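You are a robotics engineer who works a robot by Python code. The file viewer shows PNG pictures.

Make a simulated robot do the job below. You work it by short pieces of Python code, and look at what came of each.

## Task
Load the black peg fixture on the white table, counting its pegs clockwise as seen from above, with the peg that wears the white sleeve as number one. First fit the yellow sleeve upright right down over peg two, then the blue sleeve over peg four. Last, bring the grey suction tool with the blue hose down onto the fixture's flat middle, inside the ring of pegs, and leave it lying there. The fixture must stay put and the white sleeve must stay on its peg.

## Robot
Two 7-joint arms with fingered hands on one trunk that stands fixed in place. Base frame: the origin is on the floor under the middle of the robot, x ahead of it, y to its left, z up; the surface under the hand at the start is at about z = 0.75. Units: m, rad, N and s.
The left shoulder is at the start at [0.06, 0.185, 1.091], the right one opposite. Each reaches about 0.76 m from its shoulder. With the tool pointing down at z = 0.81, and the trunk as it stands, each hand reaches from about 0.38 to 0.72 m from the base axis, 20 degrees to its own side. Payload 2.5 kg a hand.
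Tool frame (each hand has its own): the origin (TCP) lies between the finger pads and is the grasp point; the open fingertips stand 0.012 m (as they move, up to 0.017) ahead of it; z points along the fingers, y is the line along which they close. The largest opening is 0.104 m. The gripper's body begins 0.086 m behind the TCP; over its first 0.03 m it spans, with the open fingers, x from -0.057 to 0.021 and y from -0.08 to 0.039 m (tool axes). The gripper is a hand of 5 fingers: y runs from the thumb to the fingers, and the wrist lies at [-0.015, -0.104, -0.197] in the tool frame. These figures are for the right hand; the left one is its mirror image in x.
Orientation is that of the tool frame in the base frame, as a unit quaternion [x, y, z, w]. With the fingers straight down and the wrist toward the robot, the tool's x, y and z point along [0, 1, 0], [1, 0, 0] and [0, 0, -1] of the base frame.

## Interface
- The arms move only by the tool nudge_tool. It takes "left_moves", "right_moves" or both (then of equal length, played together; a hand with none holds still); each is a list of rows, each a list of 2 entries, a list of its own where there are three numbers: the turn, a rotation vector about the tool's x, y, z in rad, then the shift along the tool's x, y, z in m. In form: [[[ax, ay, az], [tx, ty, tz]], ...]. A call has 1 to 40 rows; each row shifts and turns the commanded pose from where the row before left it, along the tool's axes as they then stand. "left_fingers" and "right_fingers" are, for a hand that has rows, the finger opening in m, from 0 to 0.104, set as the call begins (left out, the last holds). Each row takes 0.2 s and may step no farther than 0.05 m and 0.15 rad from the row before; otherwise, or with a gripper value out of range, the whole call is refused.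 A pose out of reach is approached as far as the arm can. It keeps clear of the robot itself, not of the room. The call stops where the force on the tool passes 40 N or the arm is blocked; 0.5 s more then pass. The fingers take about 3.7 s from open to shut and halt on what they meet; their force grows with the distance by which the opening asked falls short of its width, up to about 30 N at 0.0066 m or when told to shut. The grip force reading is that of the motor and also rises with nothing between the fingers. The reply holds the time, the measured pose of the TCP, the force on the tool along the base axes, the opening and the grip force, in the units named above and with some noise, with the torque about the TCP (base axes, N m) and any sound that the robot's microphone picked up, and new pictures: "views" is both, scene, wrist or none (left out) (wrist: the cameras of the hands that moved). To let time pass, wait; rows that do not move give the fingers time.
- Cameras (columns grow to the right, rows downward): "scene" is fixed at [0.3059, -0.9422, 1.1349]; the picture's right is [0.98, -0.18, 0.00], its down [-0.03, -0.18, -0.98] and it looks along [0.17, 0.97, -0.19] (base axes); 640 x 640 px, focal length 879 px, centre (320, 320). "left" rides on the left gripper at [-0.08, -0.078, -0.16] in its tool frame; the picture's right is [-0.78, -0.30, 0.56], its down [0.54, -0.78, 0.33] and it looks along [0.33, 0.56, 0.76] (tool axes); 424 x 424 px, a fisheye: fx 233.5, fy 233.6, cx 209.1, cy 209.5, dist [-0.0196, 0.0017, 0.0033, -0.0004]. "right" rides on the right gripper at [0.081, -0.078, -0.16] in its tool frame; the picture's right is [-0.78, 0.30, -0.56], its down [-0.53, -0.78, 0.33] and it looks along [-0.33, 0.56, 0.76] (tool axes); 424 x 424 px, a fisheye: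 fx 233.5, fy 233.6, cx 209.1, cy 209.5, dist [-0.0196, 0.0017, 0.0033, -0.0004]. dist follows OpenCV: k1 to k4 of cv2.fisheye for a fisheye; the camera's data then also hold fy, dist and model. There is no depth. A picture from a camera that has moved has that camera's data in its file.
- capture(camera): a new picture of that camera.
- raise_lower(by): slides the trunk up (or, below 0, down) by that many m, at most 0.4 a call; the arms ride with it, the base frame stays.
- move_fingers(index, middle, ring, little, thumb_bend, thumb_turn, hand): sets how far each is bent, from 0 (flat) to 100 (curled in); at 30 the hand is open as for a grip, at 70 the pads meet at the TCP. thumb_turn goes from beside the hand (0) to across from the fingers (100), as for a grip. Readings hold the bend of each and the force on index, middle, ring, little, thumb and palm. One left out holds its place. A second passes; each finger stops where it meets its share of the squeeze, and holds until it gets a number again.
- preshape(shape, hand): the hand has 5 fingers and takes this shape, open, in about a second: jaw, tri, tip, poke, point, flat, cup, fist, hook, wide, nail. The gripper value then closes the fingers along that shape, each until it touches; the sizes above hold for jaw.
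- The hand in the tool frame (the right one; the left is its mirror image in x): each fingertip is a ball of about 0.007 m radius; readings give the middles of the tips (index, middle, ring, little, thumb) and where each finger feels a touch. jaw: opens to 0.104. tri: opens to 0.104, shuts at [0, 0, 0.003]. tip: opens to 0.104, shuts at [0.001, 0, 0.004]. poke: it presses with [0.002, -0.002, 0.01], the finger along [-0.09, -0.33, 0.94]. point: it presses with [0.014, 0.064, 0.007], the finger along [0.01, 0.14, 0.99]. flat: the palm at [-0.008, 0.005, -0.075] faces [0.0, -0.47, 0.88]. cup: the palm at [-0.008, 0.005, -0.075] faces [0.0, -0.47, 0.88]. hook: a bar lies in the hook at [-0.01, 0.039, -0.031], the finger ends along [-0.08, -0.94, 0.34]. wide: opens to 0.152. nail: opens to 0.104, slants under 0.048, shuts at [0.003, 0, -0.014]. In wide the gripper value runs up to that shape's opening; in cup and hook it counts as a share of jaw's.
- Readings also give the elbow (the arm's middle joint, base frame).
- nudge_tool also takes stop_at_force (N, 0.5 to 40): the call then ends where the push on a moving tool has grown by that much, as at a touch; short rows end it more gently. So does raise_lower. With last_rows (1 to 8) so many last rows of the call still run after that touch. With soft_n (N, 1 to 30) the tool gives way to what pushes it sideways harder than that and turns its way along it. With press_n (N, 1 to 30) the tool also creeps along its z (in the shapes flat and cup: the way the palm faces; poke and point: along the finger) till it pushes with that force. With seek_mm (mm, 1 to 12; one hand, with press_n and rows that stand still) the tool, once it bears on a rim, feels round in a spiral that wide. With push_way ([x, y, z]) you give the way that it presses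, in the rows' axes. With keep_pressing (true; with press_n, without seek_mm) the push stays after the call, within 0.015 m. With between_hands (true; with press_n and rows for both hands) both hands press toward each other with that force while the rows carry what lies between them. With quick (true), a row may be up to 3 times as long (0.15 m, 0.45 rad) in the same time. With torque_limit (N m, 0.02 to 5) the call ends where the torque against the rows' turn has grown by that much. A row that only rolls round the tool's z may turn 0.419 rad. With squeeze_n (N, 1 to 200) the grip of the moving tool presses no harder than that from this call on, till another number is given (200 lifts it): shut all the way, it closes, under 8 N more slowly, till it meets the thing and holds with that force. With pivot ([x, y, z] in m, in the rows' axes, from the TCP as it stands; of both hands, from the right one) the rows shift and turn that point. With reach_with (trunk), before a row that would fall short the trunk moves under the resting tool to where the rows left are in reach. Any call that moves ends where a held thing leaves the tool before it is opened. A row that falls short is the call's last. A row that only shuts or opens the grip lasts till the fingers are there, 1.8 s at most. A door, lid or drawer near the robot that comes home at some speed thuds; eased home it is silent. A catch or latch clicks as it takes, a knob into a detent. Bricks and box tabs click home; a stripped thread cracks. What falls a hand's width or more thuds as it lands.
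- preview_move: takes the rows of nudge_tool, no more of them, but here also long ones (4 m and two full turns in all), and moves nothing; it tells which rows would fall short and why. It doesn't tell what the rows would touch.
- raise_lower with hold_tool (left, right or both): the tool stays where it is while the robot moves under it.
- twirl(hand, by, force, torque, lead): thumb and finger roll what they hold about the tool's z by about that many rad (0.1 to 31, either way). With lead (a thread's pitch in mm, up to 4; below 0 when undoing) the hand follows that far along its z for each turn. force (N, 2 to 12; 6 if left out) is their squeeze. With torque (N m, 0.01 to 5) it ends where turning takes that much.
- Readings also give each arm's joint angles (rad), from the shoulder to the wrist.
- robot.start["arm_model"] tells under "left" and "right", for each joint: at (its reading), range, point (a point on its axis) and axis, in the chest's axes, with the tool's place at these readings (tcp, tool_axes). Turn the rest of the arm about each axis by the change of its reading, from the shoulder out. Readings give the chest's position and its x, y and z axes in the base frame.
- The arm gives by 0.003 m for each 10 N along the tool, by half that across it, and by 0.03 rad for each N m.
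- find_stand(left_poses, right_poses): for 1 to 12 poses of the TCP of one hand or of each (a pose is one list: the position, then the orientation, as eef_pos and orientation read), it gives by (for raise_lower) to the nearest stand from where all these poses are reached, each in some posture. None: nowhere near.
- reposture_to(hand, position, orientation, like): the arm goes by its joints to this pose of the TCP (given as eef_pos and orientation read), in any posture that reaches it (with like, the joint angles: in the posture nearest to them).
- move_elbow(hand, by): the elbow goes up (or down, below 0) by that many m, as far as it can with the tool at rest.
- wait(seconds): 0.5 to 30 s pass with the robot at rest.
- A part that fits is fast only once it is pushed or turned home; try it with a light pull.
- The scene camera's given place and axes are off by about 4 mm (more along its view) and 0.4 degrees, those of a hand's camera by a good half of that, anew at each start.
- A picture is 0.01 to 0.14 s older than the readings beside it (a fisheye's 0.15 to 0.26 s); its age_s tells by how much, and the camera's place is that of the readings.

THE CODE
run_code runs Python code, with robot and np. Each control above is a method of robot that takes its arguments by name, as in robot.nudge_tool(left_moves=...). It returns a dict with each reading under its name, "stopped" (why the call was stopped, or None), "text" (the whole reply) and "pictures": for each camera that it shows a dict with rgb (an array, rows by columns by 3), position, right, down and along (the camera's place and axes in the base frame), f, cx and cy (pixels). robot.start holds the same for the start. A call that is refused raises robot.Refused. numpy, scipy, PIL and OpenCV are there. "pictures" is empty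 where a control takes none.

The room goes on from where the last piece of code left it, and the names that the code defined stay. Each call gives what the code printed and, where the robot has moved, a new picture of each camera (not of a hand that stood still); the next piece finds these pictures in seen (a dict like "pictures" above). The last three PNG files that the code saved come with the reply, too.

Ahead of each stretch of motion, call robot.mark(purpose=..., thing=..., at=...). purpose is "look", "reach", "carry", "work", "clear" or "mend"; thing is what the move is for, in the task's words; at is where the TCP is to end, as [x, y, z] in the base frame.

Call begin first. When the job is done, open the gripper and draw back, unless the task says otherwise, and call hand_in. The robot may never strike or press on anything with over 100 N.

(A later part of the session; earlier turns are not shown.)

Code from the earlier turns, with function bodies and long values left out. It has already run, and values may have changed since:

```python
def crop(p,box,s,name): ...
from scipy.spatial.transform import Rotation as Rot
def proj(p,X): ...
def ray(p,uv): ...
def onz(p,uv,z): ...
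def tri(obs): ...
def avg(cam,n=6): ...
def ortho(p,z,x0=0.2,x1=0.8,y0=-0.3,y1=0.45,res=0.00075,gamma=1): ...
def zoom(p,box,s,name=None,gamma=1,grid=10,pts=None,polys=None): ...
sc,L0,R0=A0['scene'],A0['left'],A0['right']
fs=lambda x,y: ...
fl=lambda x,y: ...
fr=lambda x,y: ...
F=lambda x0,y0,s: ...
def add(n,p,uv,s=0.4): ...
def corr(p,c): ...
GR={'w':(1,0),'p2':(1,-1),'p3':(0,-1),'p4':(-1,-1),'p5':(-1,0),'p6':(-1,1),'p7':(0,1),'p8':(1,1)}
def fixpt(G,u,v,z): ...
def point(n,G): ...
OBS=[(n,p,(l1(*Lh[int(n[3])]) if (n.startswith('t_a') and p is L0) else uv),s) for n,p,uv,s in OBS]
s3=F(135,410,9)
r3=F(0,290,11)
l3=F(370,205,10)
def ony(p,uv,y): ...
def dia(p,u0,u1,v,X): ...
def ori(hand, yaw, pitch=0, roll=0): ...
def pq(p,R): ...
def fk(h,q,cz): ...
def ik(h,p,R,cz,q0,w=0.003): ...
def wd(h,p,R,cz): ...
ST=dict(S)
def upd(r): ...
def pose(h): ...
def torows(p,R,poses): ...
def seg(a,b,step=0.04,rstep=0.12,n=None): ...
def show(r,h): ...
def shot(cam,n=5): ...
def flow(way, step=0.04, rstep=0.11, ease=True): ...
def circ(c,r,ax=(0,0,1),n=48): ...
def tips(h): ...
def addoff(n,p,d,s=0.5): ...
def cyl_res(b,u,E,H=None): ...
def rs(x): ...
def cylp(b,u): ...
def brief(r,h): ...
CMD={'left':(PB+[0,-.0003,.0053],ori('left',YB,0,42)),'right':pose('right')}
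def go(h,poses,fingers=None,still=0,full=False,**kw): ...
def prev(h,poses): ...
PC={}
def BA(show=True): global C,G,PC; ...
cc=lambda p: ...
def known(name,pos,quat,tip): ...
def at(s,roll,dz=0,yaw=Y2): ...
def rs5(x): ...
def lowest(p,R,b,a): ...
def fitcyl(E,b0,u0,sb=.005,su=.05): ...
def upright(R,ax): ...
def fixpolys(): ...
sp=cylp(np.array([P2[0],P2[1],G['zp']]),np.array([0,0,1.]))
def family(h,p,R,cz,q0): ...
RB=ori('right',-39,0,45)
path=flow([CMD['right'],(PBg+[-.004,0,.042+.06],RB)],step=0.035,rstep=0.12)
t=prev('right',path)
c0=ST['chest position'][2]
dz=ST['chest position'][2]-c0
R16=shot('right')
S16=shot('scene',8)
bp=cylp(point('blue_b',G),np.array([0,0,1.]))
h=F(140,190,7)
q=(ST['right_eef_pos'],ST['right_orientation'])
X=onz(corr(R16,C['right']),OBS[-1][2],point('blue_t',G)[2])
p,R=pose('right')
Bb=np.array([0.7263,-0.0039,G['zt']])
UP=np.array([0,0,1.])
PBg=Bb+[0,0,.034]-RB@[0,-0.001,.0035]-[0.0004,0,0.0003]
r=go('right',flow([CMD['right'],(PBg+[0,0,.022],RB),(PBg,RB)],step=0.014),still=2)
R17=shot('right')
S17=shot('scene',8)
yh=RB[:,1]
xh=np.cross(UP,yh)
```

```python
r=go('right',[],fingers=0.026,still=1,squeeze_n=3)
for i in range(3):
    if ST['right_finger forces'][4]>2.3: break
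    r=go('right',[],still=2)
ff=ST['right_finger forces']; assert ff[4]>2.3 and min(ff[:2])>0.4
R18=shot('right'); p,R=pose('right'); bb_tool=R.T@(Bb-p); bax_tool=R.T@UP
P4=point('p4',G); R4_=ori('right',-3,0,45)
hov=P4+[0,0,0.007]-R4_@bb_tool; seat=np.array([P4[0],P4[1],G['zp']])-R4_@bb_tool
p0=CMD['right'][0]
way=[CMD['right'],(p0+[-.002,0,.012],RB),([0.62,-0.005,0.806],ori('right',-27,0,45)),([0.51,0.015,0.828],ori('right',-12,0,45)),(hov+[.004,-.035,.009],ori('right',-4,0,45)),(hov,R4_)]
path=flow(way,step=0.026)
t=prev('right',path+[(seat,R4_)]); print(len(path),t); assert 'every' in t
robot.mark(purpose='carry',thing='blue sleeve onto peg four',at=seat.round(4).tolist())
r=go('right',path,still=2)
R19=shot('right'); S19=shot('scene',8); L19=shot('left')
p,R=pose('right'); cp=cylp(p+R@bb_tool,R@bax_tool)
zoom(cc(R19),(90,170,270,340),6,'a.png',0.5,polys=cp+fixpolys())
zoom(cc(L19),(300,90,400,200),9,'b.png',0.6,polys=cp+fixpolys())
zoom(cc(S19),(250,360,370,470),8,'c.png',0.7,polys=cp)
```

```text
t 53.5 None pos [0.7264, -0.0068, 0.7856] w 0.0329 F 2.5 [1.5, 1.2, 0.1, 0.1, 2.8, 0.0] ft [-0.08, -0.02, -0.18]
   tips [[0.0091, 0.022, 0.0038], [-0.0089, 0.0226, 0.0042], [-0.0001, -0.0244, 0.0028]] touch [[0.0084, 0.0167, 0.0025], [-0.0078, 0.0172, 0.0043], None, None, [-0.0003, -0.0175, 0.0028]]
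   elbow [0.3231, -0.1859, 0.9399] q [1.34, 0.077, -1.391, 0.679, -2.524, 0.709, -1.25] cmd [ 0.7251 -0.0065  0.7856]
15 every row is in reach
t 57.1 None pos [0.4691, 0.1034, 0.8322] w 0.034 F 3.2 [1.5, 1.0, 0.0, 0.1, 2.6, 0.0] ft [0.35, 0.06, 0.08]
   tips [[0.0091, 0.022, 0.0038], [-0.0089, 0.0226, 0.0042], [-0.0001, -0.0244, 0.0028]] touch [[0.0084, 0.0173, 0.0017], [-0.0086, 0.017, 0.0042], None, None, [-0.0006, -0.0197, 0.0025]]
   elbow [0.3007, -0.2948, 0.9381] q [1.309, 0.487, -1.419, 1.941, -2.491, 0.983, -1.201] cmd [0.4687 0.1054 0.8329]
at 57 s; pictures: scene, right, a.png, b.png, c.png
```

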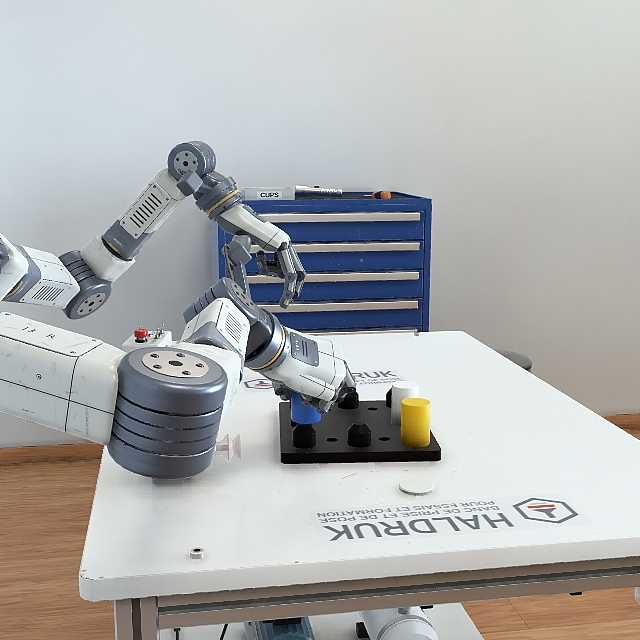

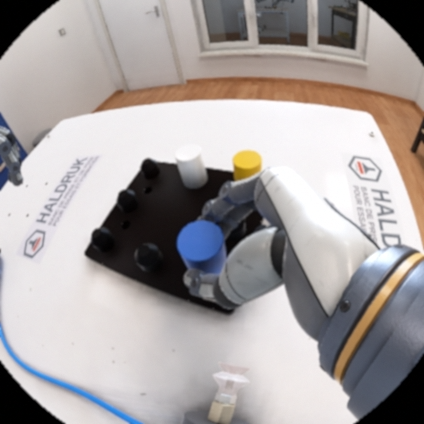

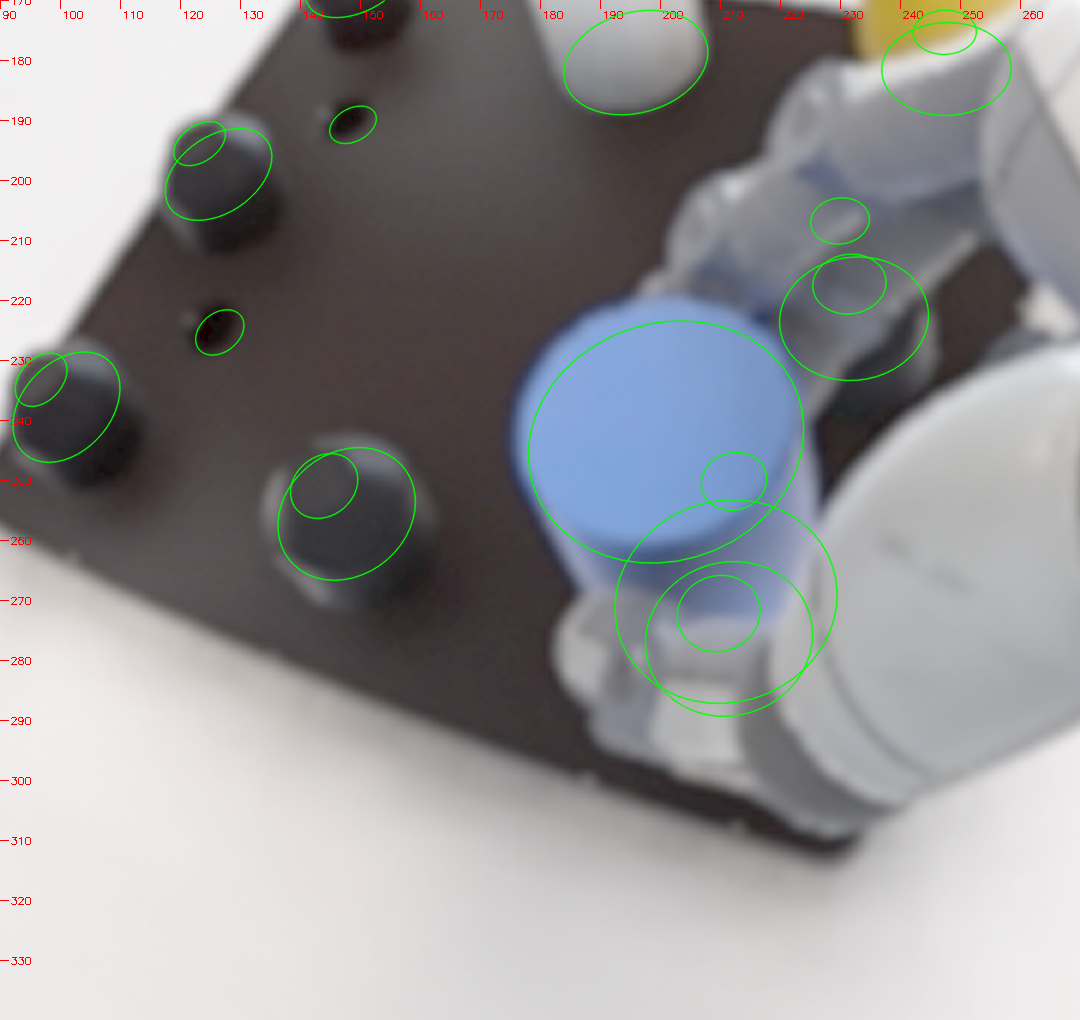

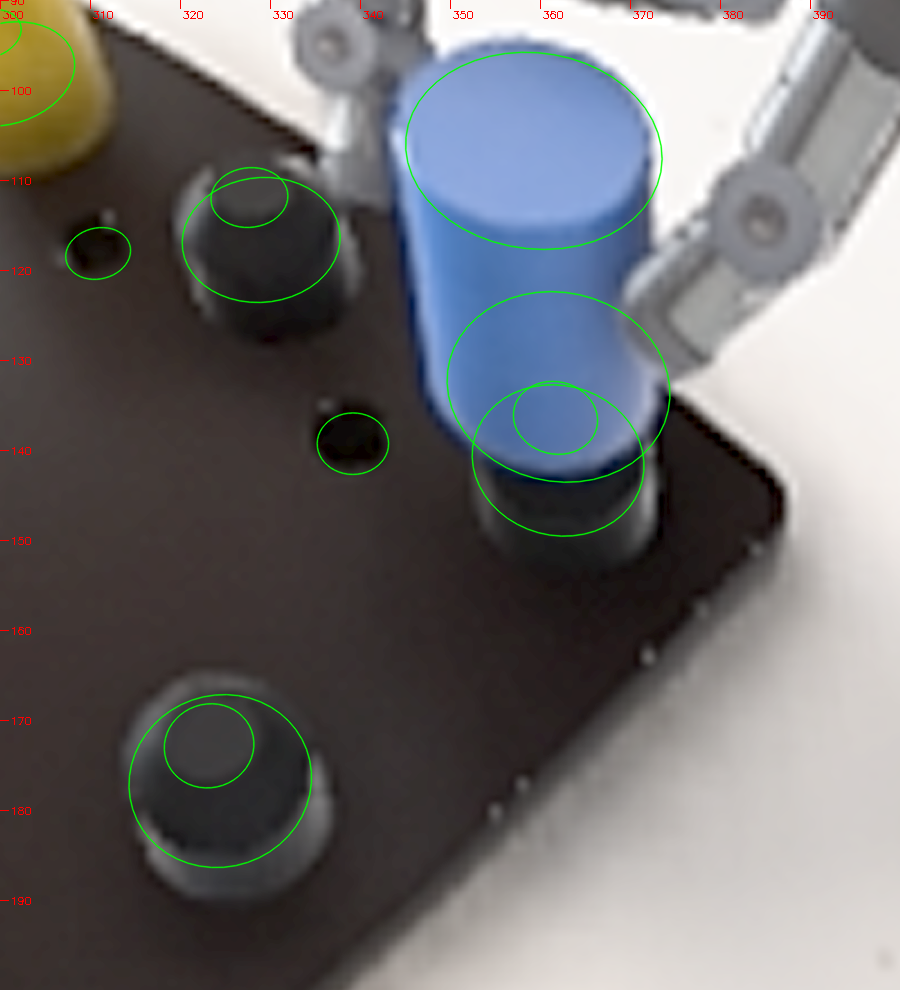

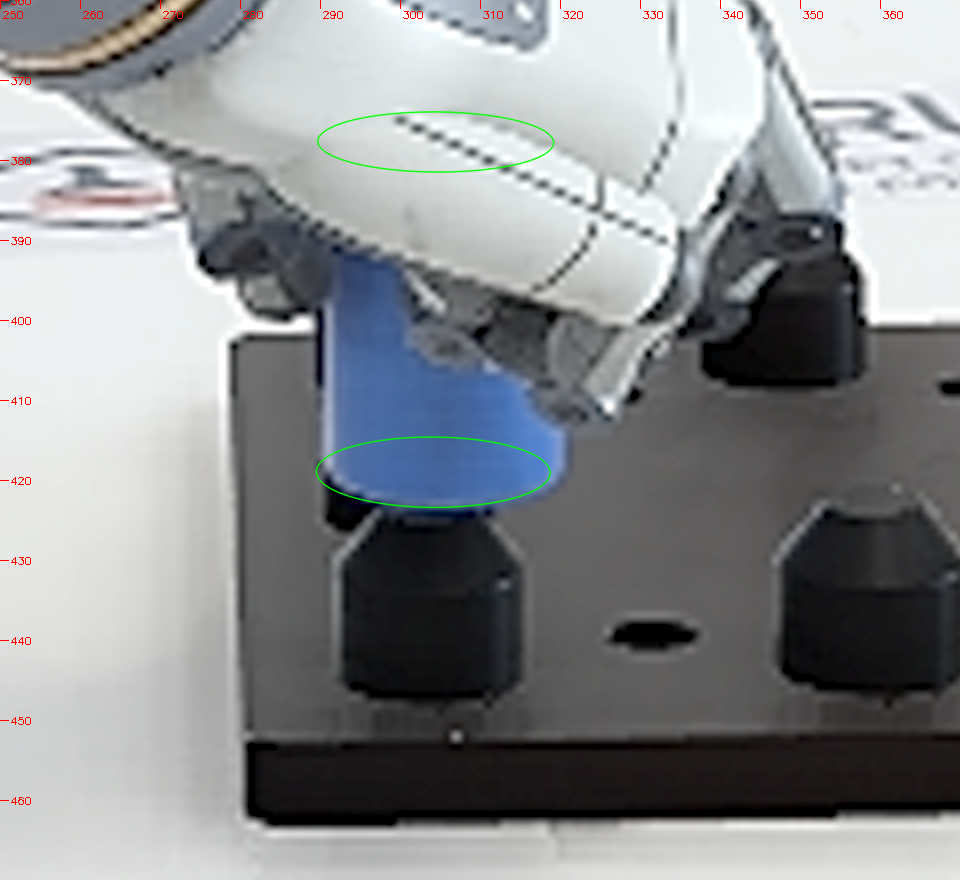

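```python
for n,d in dict(h_fl=[-.2,-.5],h_nl=[-.4,-.4],p5=[-.2,-.7],p6=[0,-.3],p7=[0,-.3]).items(): addoff(n,R19,d)
for n,d in dict(h_fr=[.2,-.4],h_nr=[0,-.6],p5=[.2,-.8],p3=[.2,-.4]).items(): addoff(n,L19,d)
BA(False); RS=0.0185
f=F(90,170,6); l=F(300,90,9); g=F(250,360,8)
E=[(cc(R19),'top',[f(665,295),f(560,330),f(512,430),f(550,512),f(640,545),f(745,508),f(793,410),f(755,330)],.7),(cc(R19),'side',[f(545,530),f(575,580),f(818,470)],.8),
   (cc(L19),'top',[l(515,37),l(420,68),l(390,130),l(440,205),l(530,227),l(620,200),l(650,135),l(605,65)],.5),(cc(L19),'side',[l(400,220),l(425,380),l(652,220),l(657,400)],.5),(cc(L19),'bot',[l(470,448),l(550,473),l(630,447)],.5),
   (cc(S19),'side',[g(326,300),g(325,450),g(566,450)],.35),(cc(S19),'bot',[g(440,511),g(540,492),g(360,497)],.5)]
b,u=fitcyl(E,p+R@bb_tool,R@bax_tool,.004,.03); P4=point('p4',G); print(b,u,P4)
d=(P4-(b+u*0.008)); d[2]=0; print('offset',d); assert np.linalg.norm(d)<0.005 and u[2]>0.9985
p0,R0_=CMD['right']; drop=b[2]-G['zp']
robot.mark(purpose='work',thing='blue sleeve down over peg four',at=(p0+d-[0,0,drop]).round(4).tolist())
path=seg(CMD['right'],(p0+d-[0,0,.008],R0_),.004); path+=seg(path[-1],(p0+d-[0,0,drop+.0015],R0_),.003)
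r=go('right',path,stop_at_force=2.5,still=2)
R20=shot('right'); S20=shot('scene',8); L20=shot('left')
sp4=cylp(np.array([P4[0],P4[1],G['zp']]),UP)
zoom(cc(R20),(150,190,270,310),8,'a.png',0.6,polys=sp4)
zoom(cc(L20),(300,90,400,200),9,'b.png',0.6,polys=sp4)
zoom(cc(S20),(250,360,370,470),8,'c.png',0.7,polys=sp4)
```

```text
res [ 1.   2.4  1.8  1.   0.5 -0.2 -1.2 -0.9  2.1  1.7  1.7  1.   0.5 -0.2
 -1.3 -2.3 -1.3  0.4  1.2  0.7  0.6  0.   0.8 -0.3 -0.6  0.4  0.2  0.5
  1.2  3.1  2.1  2.3  0.5  0.3  0.3  0.7 -0.2 -0. ] sd [0.0002 0.0002 0.0003 0.0096 0.0066 0.03  ]
[0.4692565  0.10776132 0.797093  ] [-4.39474974e-04 -2.01407349e-02  9.99797058e-01] [0.46676735 0.10757413 0.78980241]
offset [-2.48563797e-03 -2.60704070e-05  0.00000000e+00]
t 60.3 None pos [0.4675, 0.1042, 0.7979] w 0.034 F 2.9 [1.4, 0.9, 0.0, 0.0, 2.9, 0.0] ft [-0.94, 0.25, 0.86]
   tips [[0.0091, 0.022, 0.0038], [-0.0089, 0.0226, 0.0042], [0.0008, -0.0249, 0.0027]] touch [[0.0087, 0.0171, 0.0024], [-0.0082, 0.0166, 0.0041], None, None, [0.0009, -0.019, 0.0029]]
   elbow [0.2943, -0.2945, 0.9233] q [1.246, 0.483, -1.471, 1.916, -2.594, 0.927, -1.164] cmd [0.4662 0.1054 0.7975]
at 60 s; pictures: scene, right, a.png, b.png, c.png
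```

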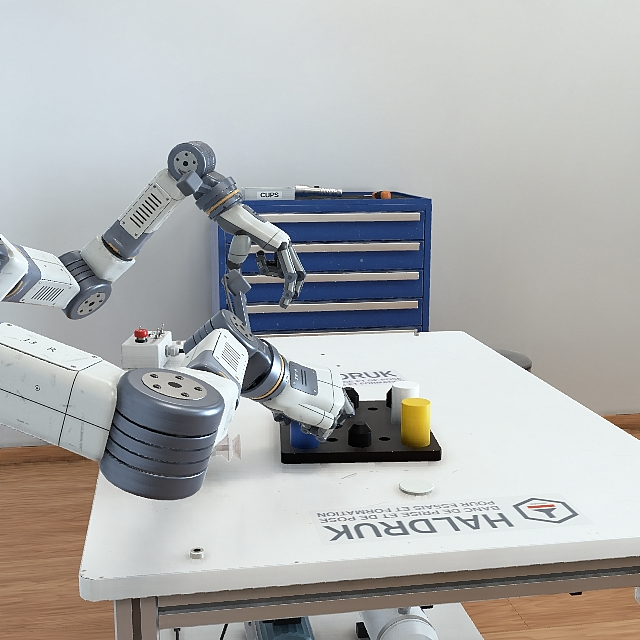

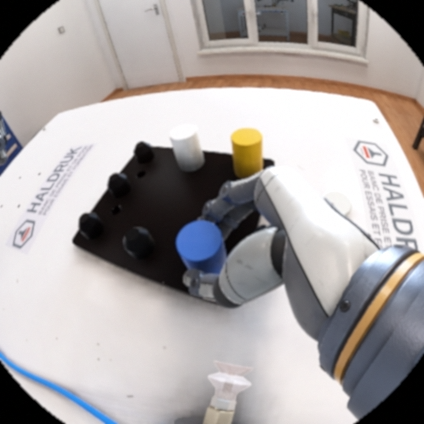

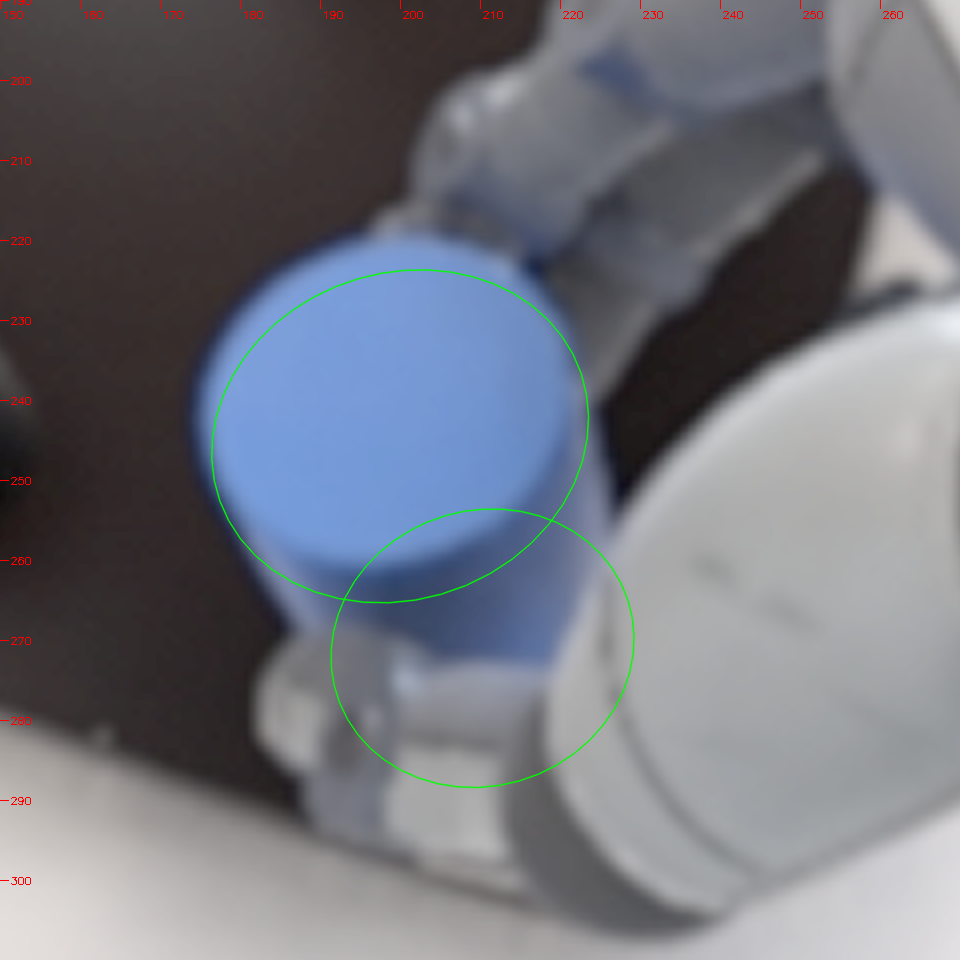

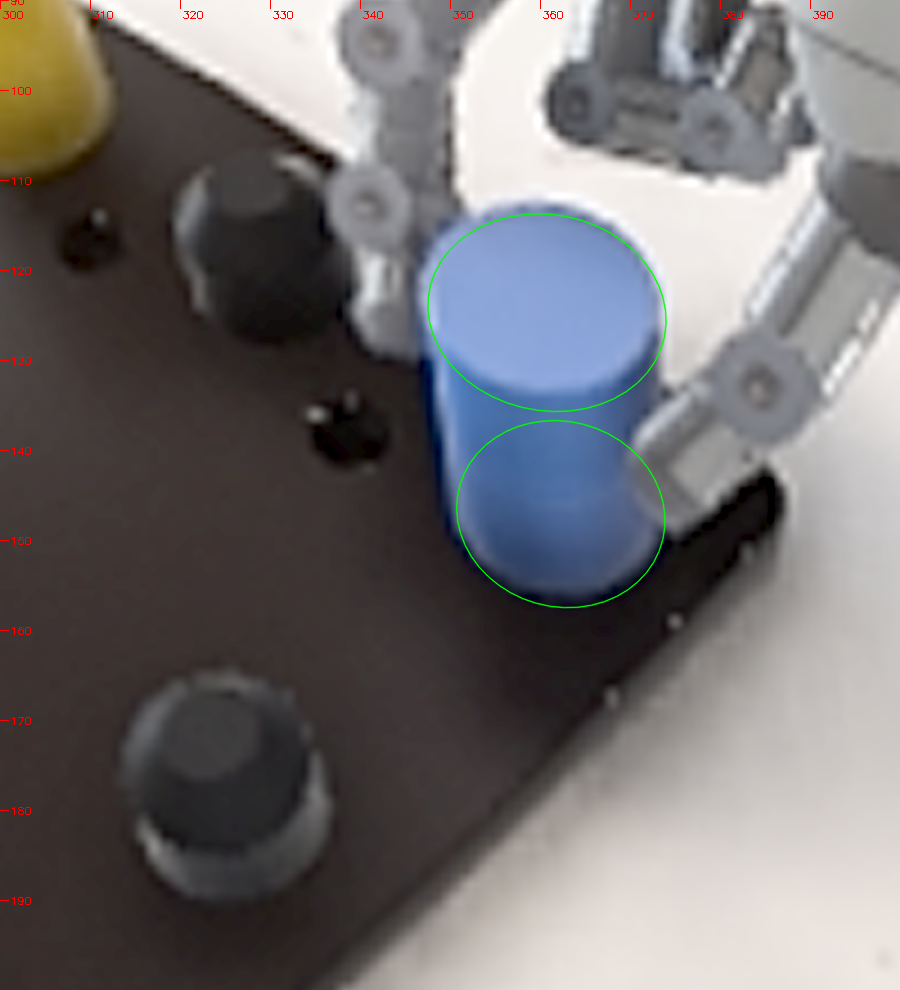

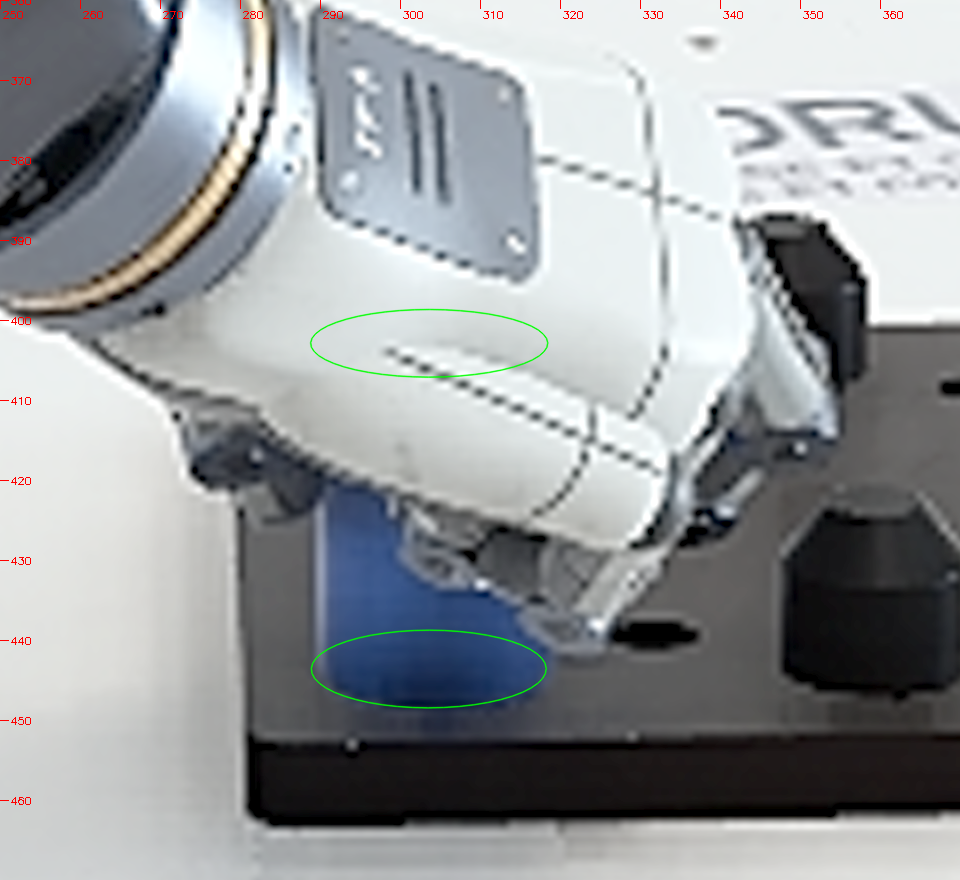

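```python
p0,R0_=CMD['right']; WR=(np.array([0.55,-0.11,0.98]),R0_)
robot.mark(purpose='clear',thing='blue sleeve',at=WR[0].tolist())
r=go('right',[],fingers=0.048,still=2)
assert max(ST['right_finger forces'])<0.5
way=[CMD['right'],(p0+[0,-.005,.04],R0_),(p0+[.012,-.045,.09],R0_),WR]
path=flow(way,step=0.03)
t=prev('right',path); print(len(path),t); assert 'every' in t
r=go('right',path,still=1)
S21=shot('scene',8); L21=shot('left'); R21=shot('right')
P2=point('p2',G); sp=cylp(np.array([P2[0],P2[1],G['zp']]),UP)
zoom(cc(S21),(270,360,460,470),6,'a.png',0.7,polys=sp+sp4)
zoom(cc(R19),(170,350,290,424),8,'b.png',1)
```

```text
t 61.8 None pos [0.4676, 0.1041, 0.7979] w 0.0479 F 0.0 [0.1, 0.1, 0.0, 0.1, 0.0, 0.1] ft [-0.3, 0.16, 0.09]
   tips [[0.0093, 0.0306, 0.0043], [-0.0091, 0.0306, 0.004], [-0.0004, -0.0323, 0.003]] touch None
   elbow [0.2943, -0.2945, 0.9233] q [1.246, 0.483, -1.471, 1.918, -2.594, 0.929, -1.162] cmd [0.4662 0.1054 0.7975]
13 every row is in reach
t 64.9 None pos [0.5522, -0.1117, 0.9815] w 0.048 F 0.2 [0.1, 0.1, 0.1, 0.0, 0.1, 0.0] ft [-0.2, 0.1, -0.2]
   tips [[0.0093, 0.0306, 0.0043], [-0.0091, 0.0306, 0.004], [-0.0004, -0.0323, 0.003]] touch None
   elbow [0.2382, -0.3885, 1.0124] q [1.611, 0.918, -1.213, 1.571, -1.504, 0.99, -2.157] cmd [ 0.55 -0.11  0.98]
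at 65 s; pictures: scene, right, a.png, b.png
```

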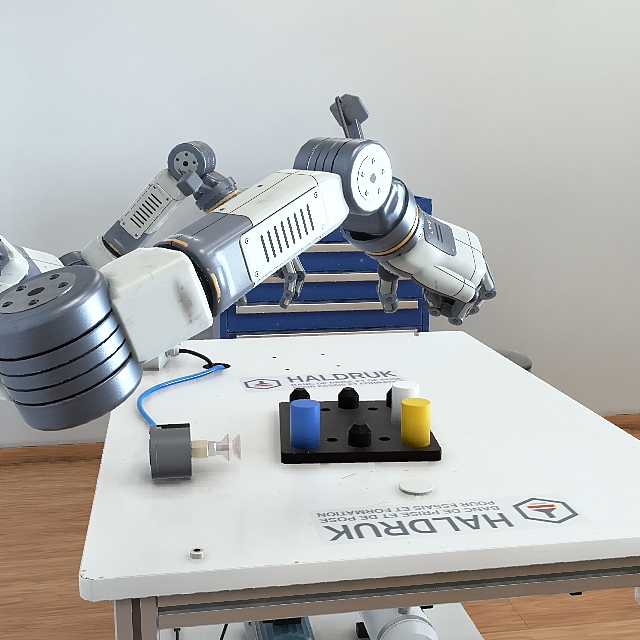

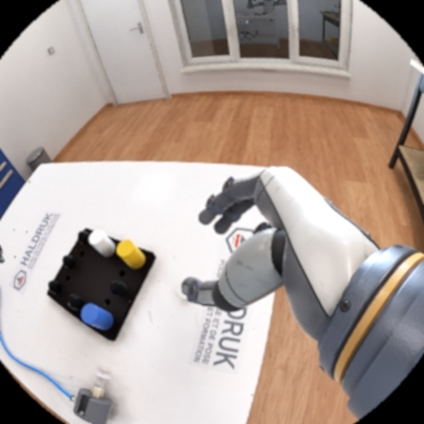

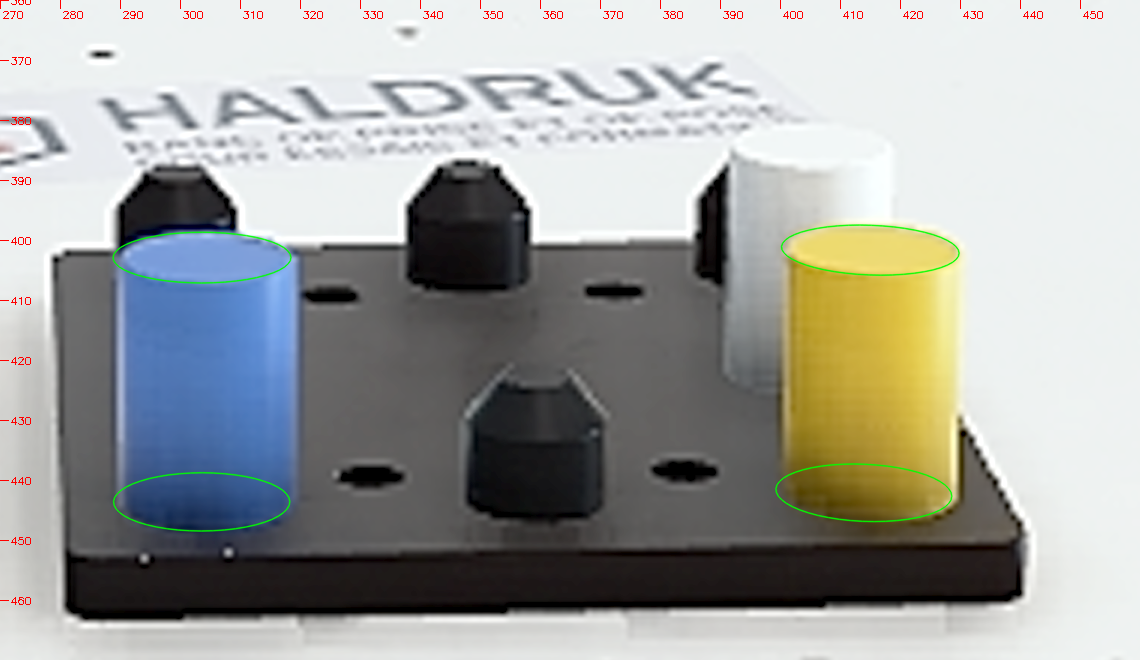

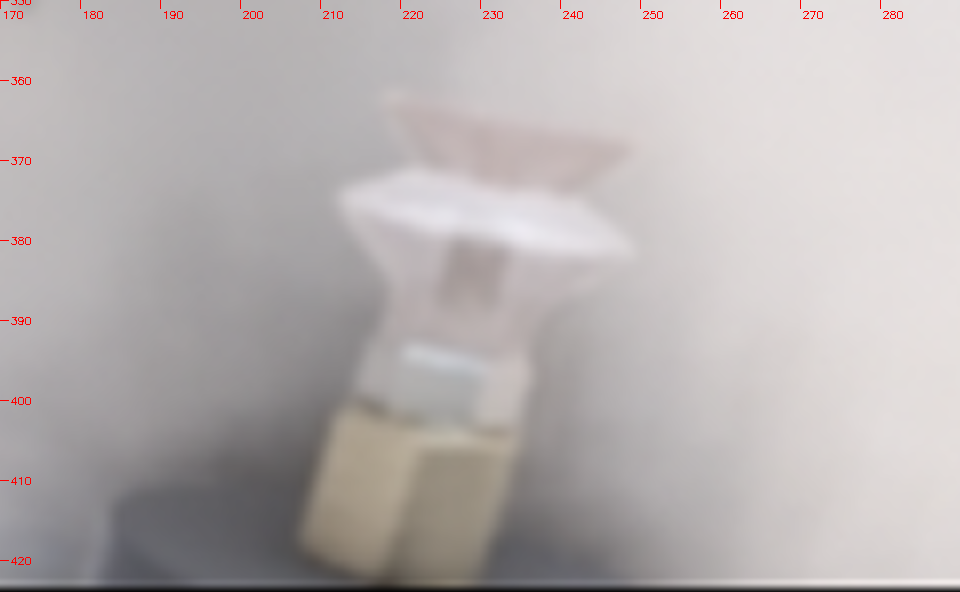

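```python
S_,L_,R_=cc(sc),cc(L0),cc(R0); k=F(170,350,8)
tip,e=tri([(S_,s3(943,328)),(L_,l3(445,198)),(R_,r3(268,168)),(cc(R19),k(510,121))]); print(tip,e)
br,e=tri([(S_,s3(576,349)),(R_,r3(165,415)),(cc(R19),k(412,502))]); print(br,e)
for n,uv in dict(tl=(133,138),tr=(487,118),bl=(150,615),br=(503,596)).items(): print(n,ony(S_,s3(*uv),tip[1]).round(4))
def toolpolys(c,yaw,rb=.0315):
    u=np.array([np.cos(yaw),np.sin(yaw),0]); v=np.cross(UP,u)
    return [circ(c-u*.0228,rb,u),circ(c+u*.0228,rb,u),circ(c+u*.081,.016,u),circ(c-u*.009+v*.045,.006,v)]
Tc=np.array([tip[0]-.081,tip[1],G['zt']+.0305])
zoom(cc(R21),(55,355,135,424),12,'a.png',0.7,polys=toolpolys(Tc,0))
zoom(cc(S21),(135,410,255,495),9,'b.png',0.7,polys=toolpolys(Tc,0))
zoom(cc(R21),(55,355,135,424),12,'c.png',0.7)
print(Tc)
# clearance search
def toolpts():
    P=[]
    for s,rad in [(-.0238,.0315),(-.01,.0315),(0,.0315),(.011,.0315),(.0228,.0315),(.033,.0115),(.043,.0115),(.055,.009),(.068,.0165),(.075,.012),(.081,.016)]:
        P+=list(circ([s,0,.0305],rad,[1,0,0],32))
    for rad in (.008,.016,.024): P+=list(circ([-.0238,0,.0305],rad,[1,0,0],24))+list(circ([.081,0,.0305],rad/2,[1,0,0],12))
    return np.array(P)
TP=toolpts()
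def clear(P):
    out={}
    for n in GR:
        X=point(n,G); d=np.hypot(P[:,0]-X[0],P[:,1]-X[1]); z=P[:,2]-G['zp']
        if n in('w','p2','p4'): c=d-.0195
        else: c=np.minimum.reduce([np.hypot(np.maximum(d-rr,0),np.maximum(z-hh,0)) for rr,hh in[(.0147,.0155),(.011,.021),(.007,.0268)]])
        out[n]=round(float(c.min()),4)
    return out
Fc=fixpt(G,0,0,G['zp']); print(Fc)
for yaw in [15,20,25,30,35,42]:
    for back in [0.005,0.012,0.018,0.024]:
        Rz=Rot.from_euler('z',yaw,degrees=True); c=Fc-Rz.apply([back,0,0]); cl=clear(Rz.apply(TP)+c)
        hs=clear(Rz.apply([[-.009,s,.022] for s in np.arange(.035,.13,.005)])+c)
        print(yaw,back,sorted(cl.items(),key=lambda a:a[1])[:3],'hose',hs['p6'],hs['p7'])
```

```text
[0.38202401 0.06394131 0.77934751] [array([-0.8, -0.2]), array([0. , 0.4]), array([ 0.1, -0.2]), array([ 0.9, -0.9])]
[0.33374163 0.0636668  0.77916712] [array([-0.8, -0.2]), array([-0.2,  0.5]), array([ 0.7, -1.8])]
tl [0.2785 0.0639 0.8106]
tr [0.3239 0.0639 0.811 ]
bl [0.2786 0.0639 0.7454]
br [0.3244 0.0639 0.7452]
[0.30102401 0.06394131 0.7799938 ]
[0.54583031 0.17967782 0.76317429]
15 0.005 [('w', -0.0098), ('p5', 0.0216), ('p8', 0.0263)] hose 0.0091 0.03
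15 0.012 [('w', -0.0087), ('p5', 0.0146), ('p8', 0.0299)] hose 0.0033 0.0368
15 0.018 [('w', -0.0093), ('p5', 0.0086), ('p3', 0.0309)] hose 0.001 0.0428
15 0.024 [('w', -0.0066), ('p5', 0.0026), ('p3', 0.031)] hose 0.0 0.0487
20 0.005 [('w', -0.0044), ('p5', 0.0193), ('p8', 0.0218)] hose 0.0016 0.0363
20 0.012 [('w', -0.003), ('p5', 0.0123), ('p8', 0.0264)] hose 0.0 0.0432
20 0.018 [('w', -0.0039), ('p5', 0.0064), ('p3', 0.0284)] hose 0.0 0.0492
20 0.024 [('w', -0.0029), ('p5', 0.0006), ('p3', 0.0281)] hose 0.0 0.0551
25 0.005 [('w', 0.0012), ('p5', 0.0174), ('p8', 0.0185)] hose 0.0 0.0424
25 0.012 [('w', 0.0012), ('p5', 0.0107), ('p8', 0.0241)] hose 0.0 0.0493
25 0.018 [('w', 0.0017), ('p5', 0.0053), ('p3', 0.0247)] hose 0.001 0.0552
25 0.024 [('p5', 0.0002), ('w', 0.0016), ('p3', 0.025)] hose 0.0051 0.0612
30 0.005 [('w', 0.0069), ('p5', 0.0161), ('p8', 0.0164)] hose 0.0 0.0481
30 0.012 [('w', 0.006), ('p5', 0.0101), ('p3', 0.0229)] hose 0.0026 0.0551
30 0.018 [('p5', 0.0054), ('w', 0.0067), ('p3', 0.0214)] hose 0.008 0.061
30 0.024 [('p5', 0.0017), ('w', 0.0065), ('p3', 0.0208)] hose 0.0124 0.067
35 0.005 [('w', 0.0126), ('p5', 0.0152), ('p8', 0.0159)] hose 0.0048 0.0535
35 0.012 [('p5', 0.0103), ('w', 0.0109), ('p3', 0.0213)] hose 0.0103 0.0605
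35 0.018 [('p5', 0.0069), ('w', 0.0108), ('p3', 0.0188)] hose 0.0154 0.0665
35 0.024 [('p5', 0.0047), ('w', 0.0116), ('p3', 0.0171)] hose 0.021 0.0724
42 0.005 [('p5', 0.015), ('w', 0.016), ('p8', 0.0163)] hose 0.0154 0.0605
42 0.012 [('p5', 0.0117), ('w', 0.018), ('p3', 0.0203)] hose 0.0219 0.0674
42 0.018 [('p5', 0.0101), ('p3', 0.0164), ('w', 0.0169)] hose 0.0277 0.0734
42 0.024 [('p5', 0.0098), ('p3', 0.0132), ('w', 0.0168)] hose 0.0336 0.0794
at 65 s; pictures: a.png, b.png, c.png
```

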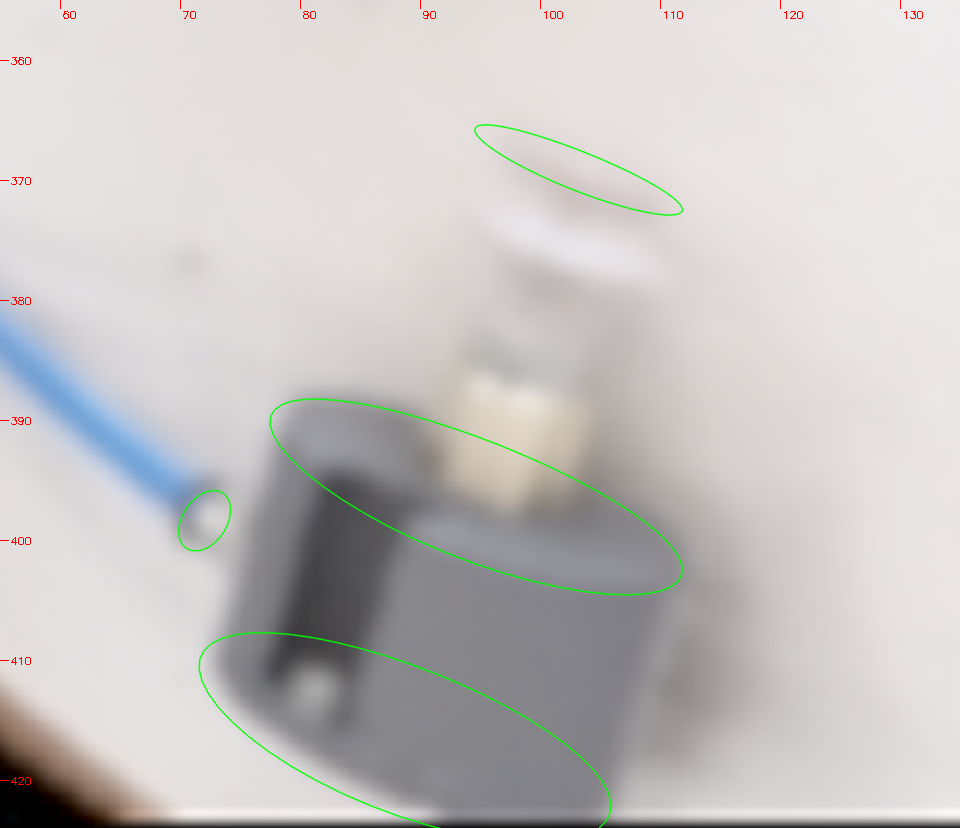

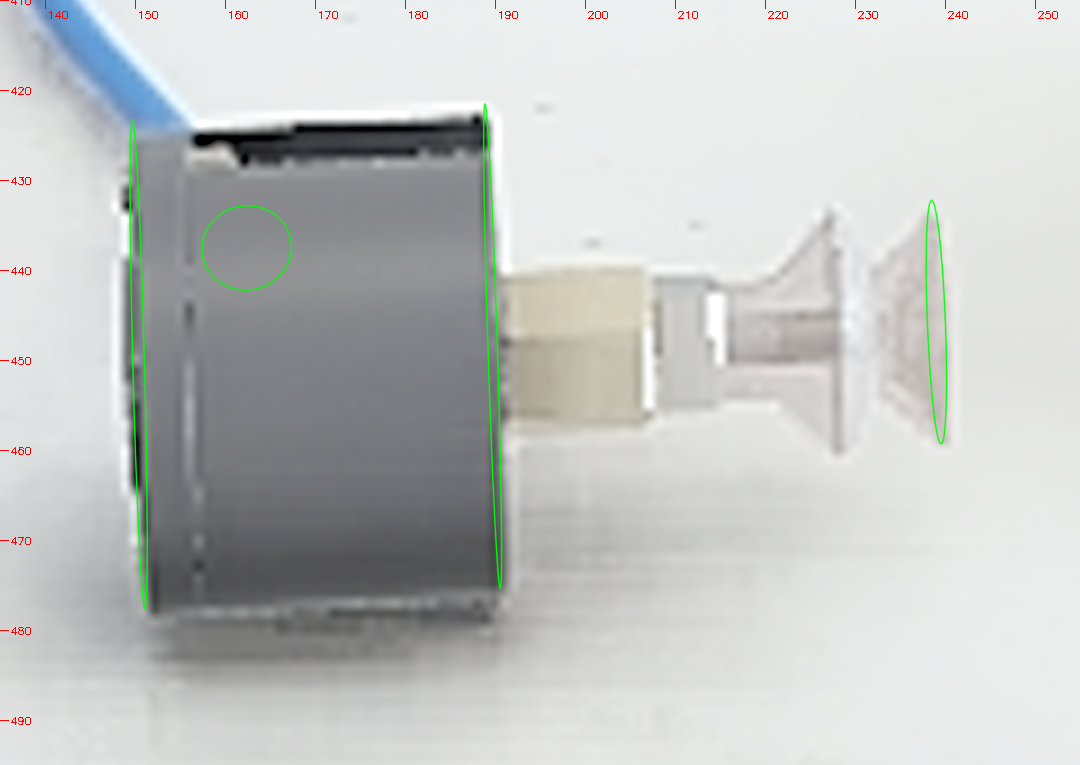

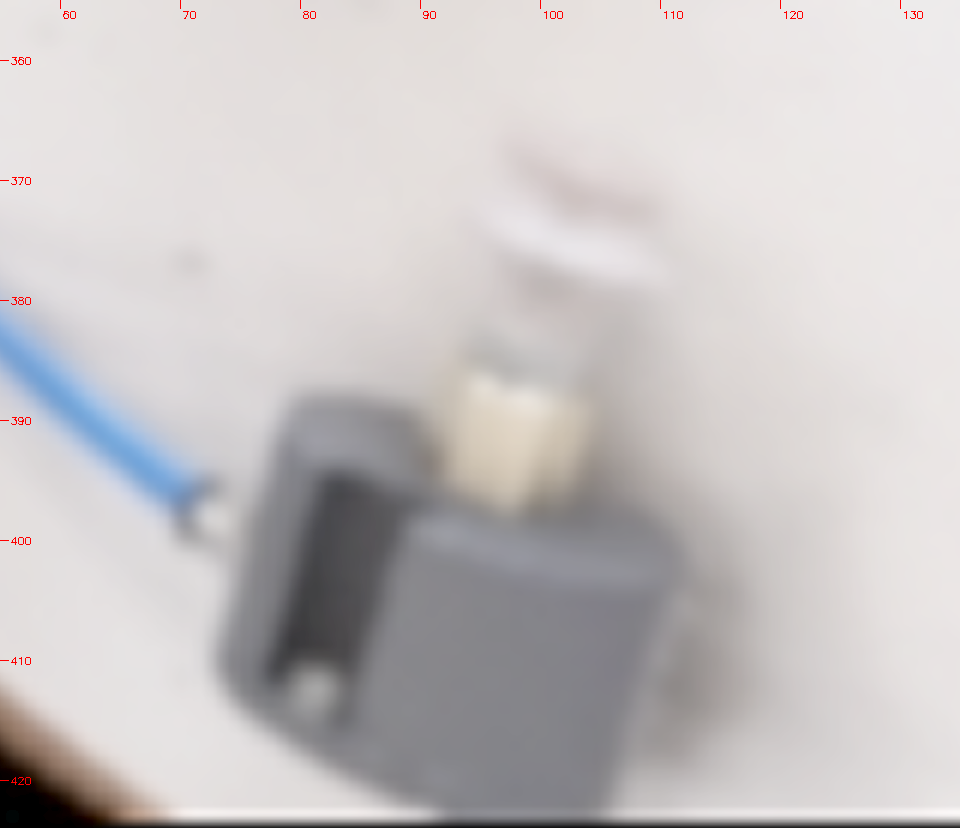

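```python
RT=ori('left',-93); PT=np.array([Tc[0]+.008,Tc[1],Tc[2]-.008])
print(CMD['left'][0],pose('left')[0])
way=[CMD['left'],([0.335,0.115,0.868],ori('left',-80)),(PT+[0,0,.065],RT)]
path=flow(way,step=0.033,rstep=0.12)
test=path+[(PT,RT),(PT+[0,0,.05],RT),([.40,.17,.84],ori('left',-75)),([.545,.178,.84],ori('left',-51)),([.545,.178,.786],ori('left',-51))]
t=prev('left',test); print(len(path),t); assert 'every' in t
robot.mark(purpose='reach',thing='grey suction tool',at=PT.round(4).tolist())
r=go('left',path,fingers=0.084,still=2)
S22=shot('scene',8); L22=shot('left'); R22=shot('right')
zoom(cc(L22),(130,170,320,360),5,'a.png',0.7,polys=toolpolys(Tc,0),pts=tips('left'))
zoom(cc(S22),(120,350,260,495),7,'b.png',0.7,polys=toolpolys(Tc,0),pts=tips('left'))
```

```text
[0.44   0.33   0.9102] [0.4405 0.3285 0.9117]
14 every row is in reach
t 68.1 None pos [0.3108, 0.0621, 0.8375] w 0.0841 F 0.0 [0.0, 0.1, 0.1, 0.1, 0.0, 0.0] ft [-0.38, -0.41, -0.14]
   tips [[-0.0094, 0.0486, 0.0038], [0.0079, 0.0492, 0.0038], [0.0015, -0.0502, 0.0026]] touch None
   elbow [0.2384, 0.3403, 0.8714] q [0.873, 0.667, -0.572, 2.211, 1.625, -1.674, -0.323] cmd [0.309  0.0639 0.837 ]
at 68 s; pictures: scene, left, a.png, b.png
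```

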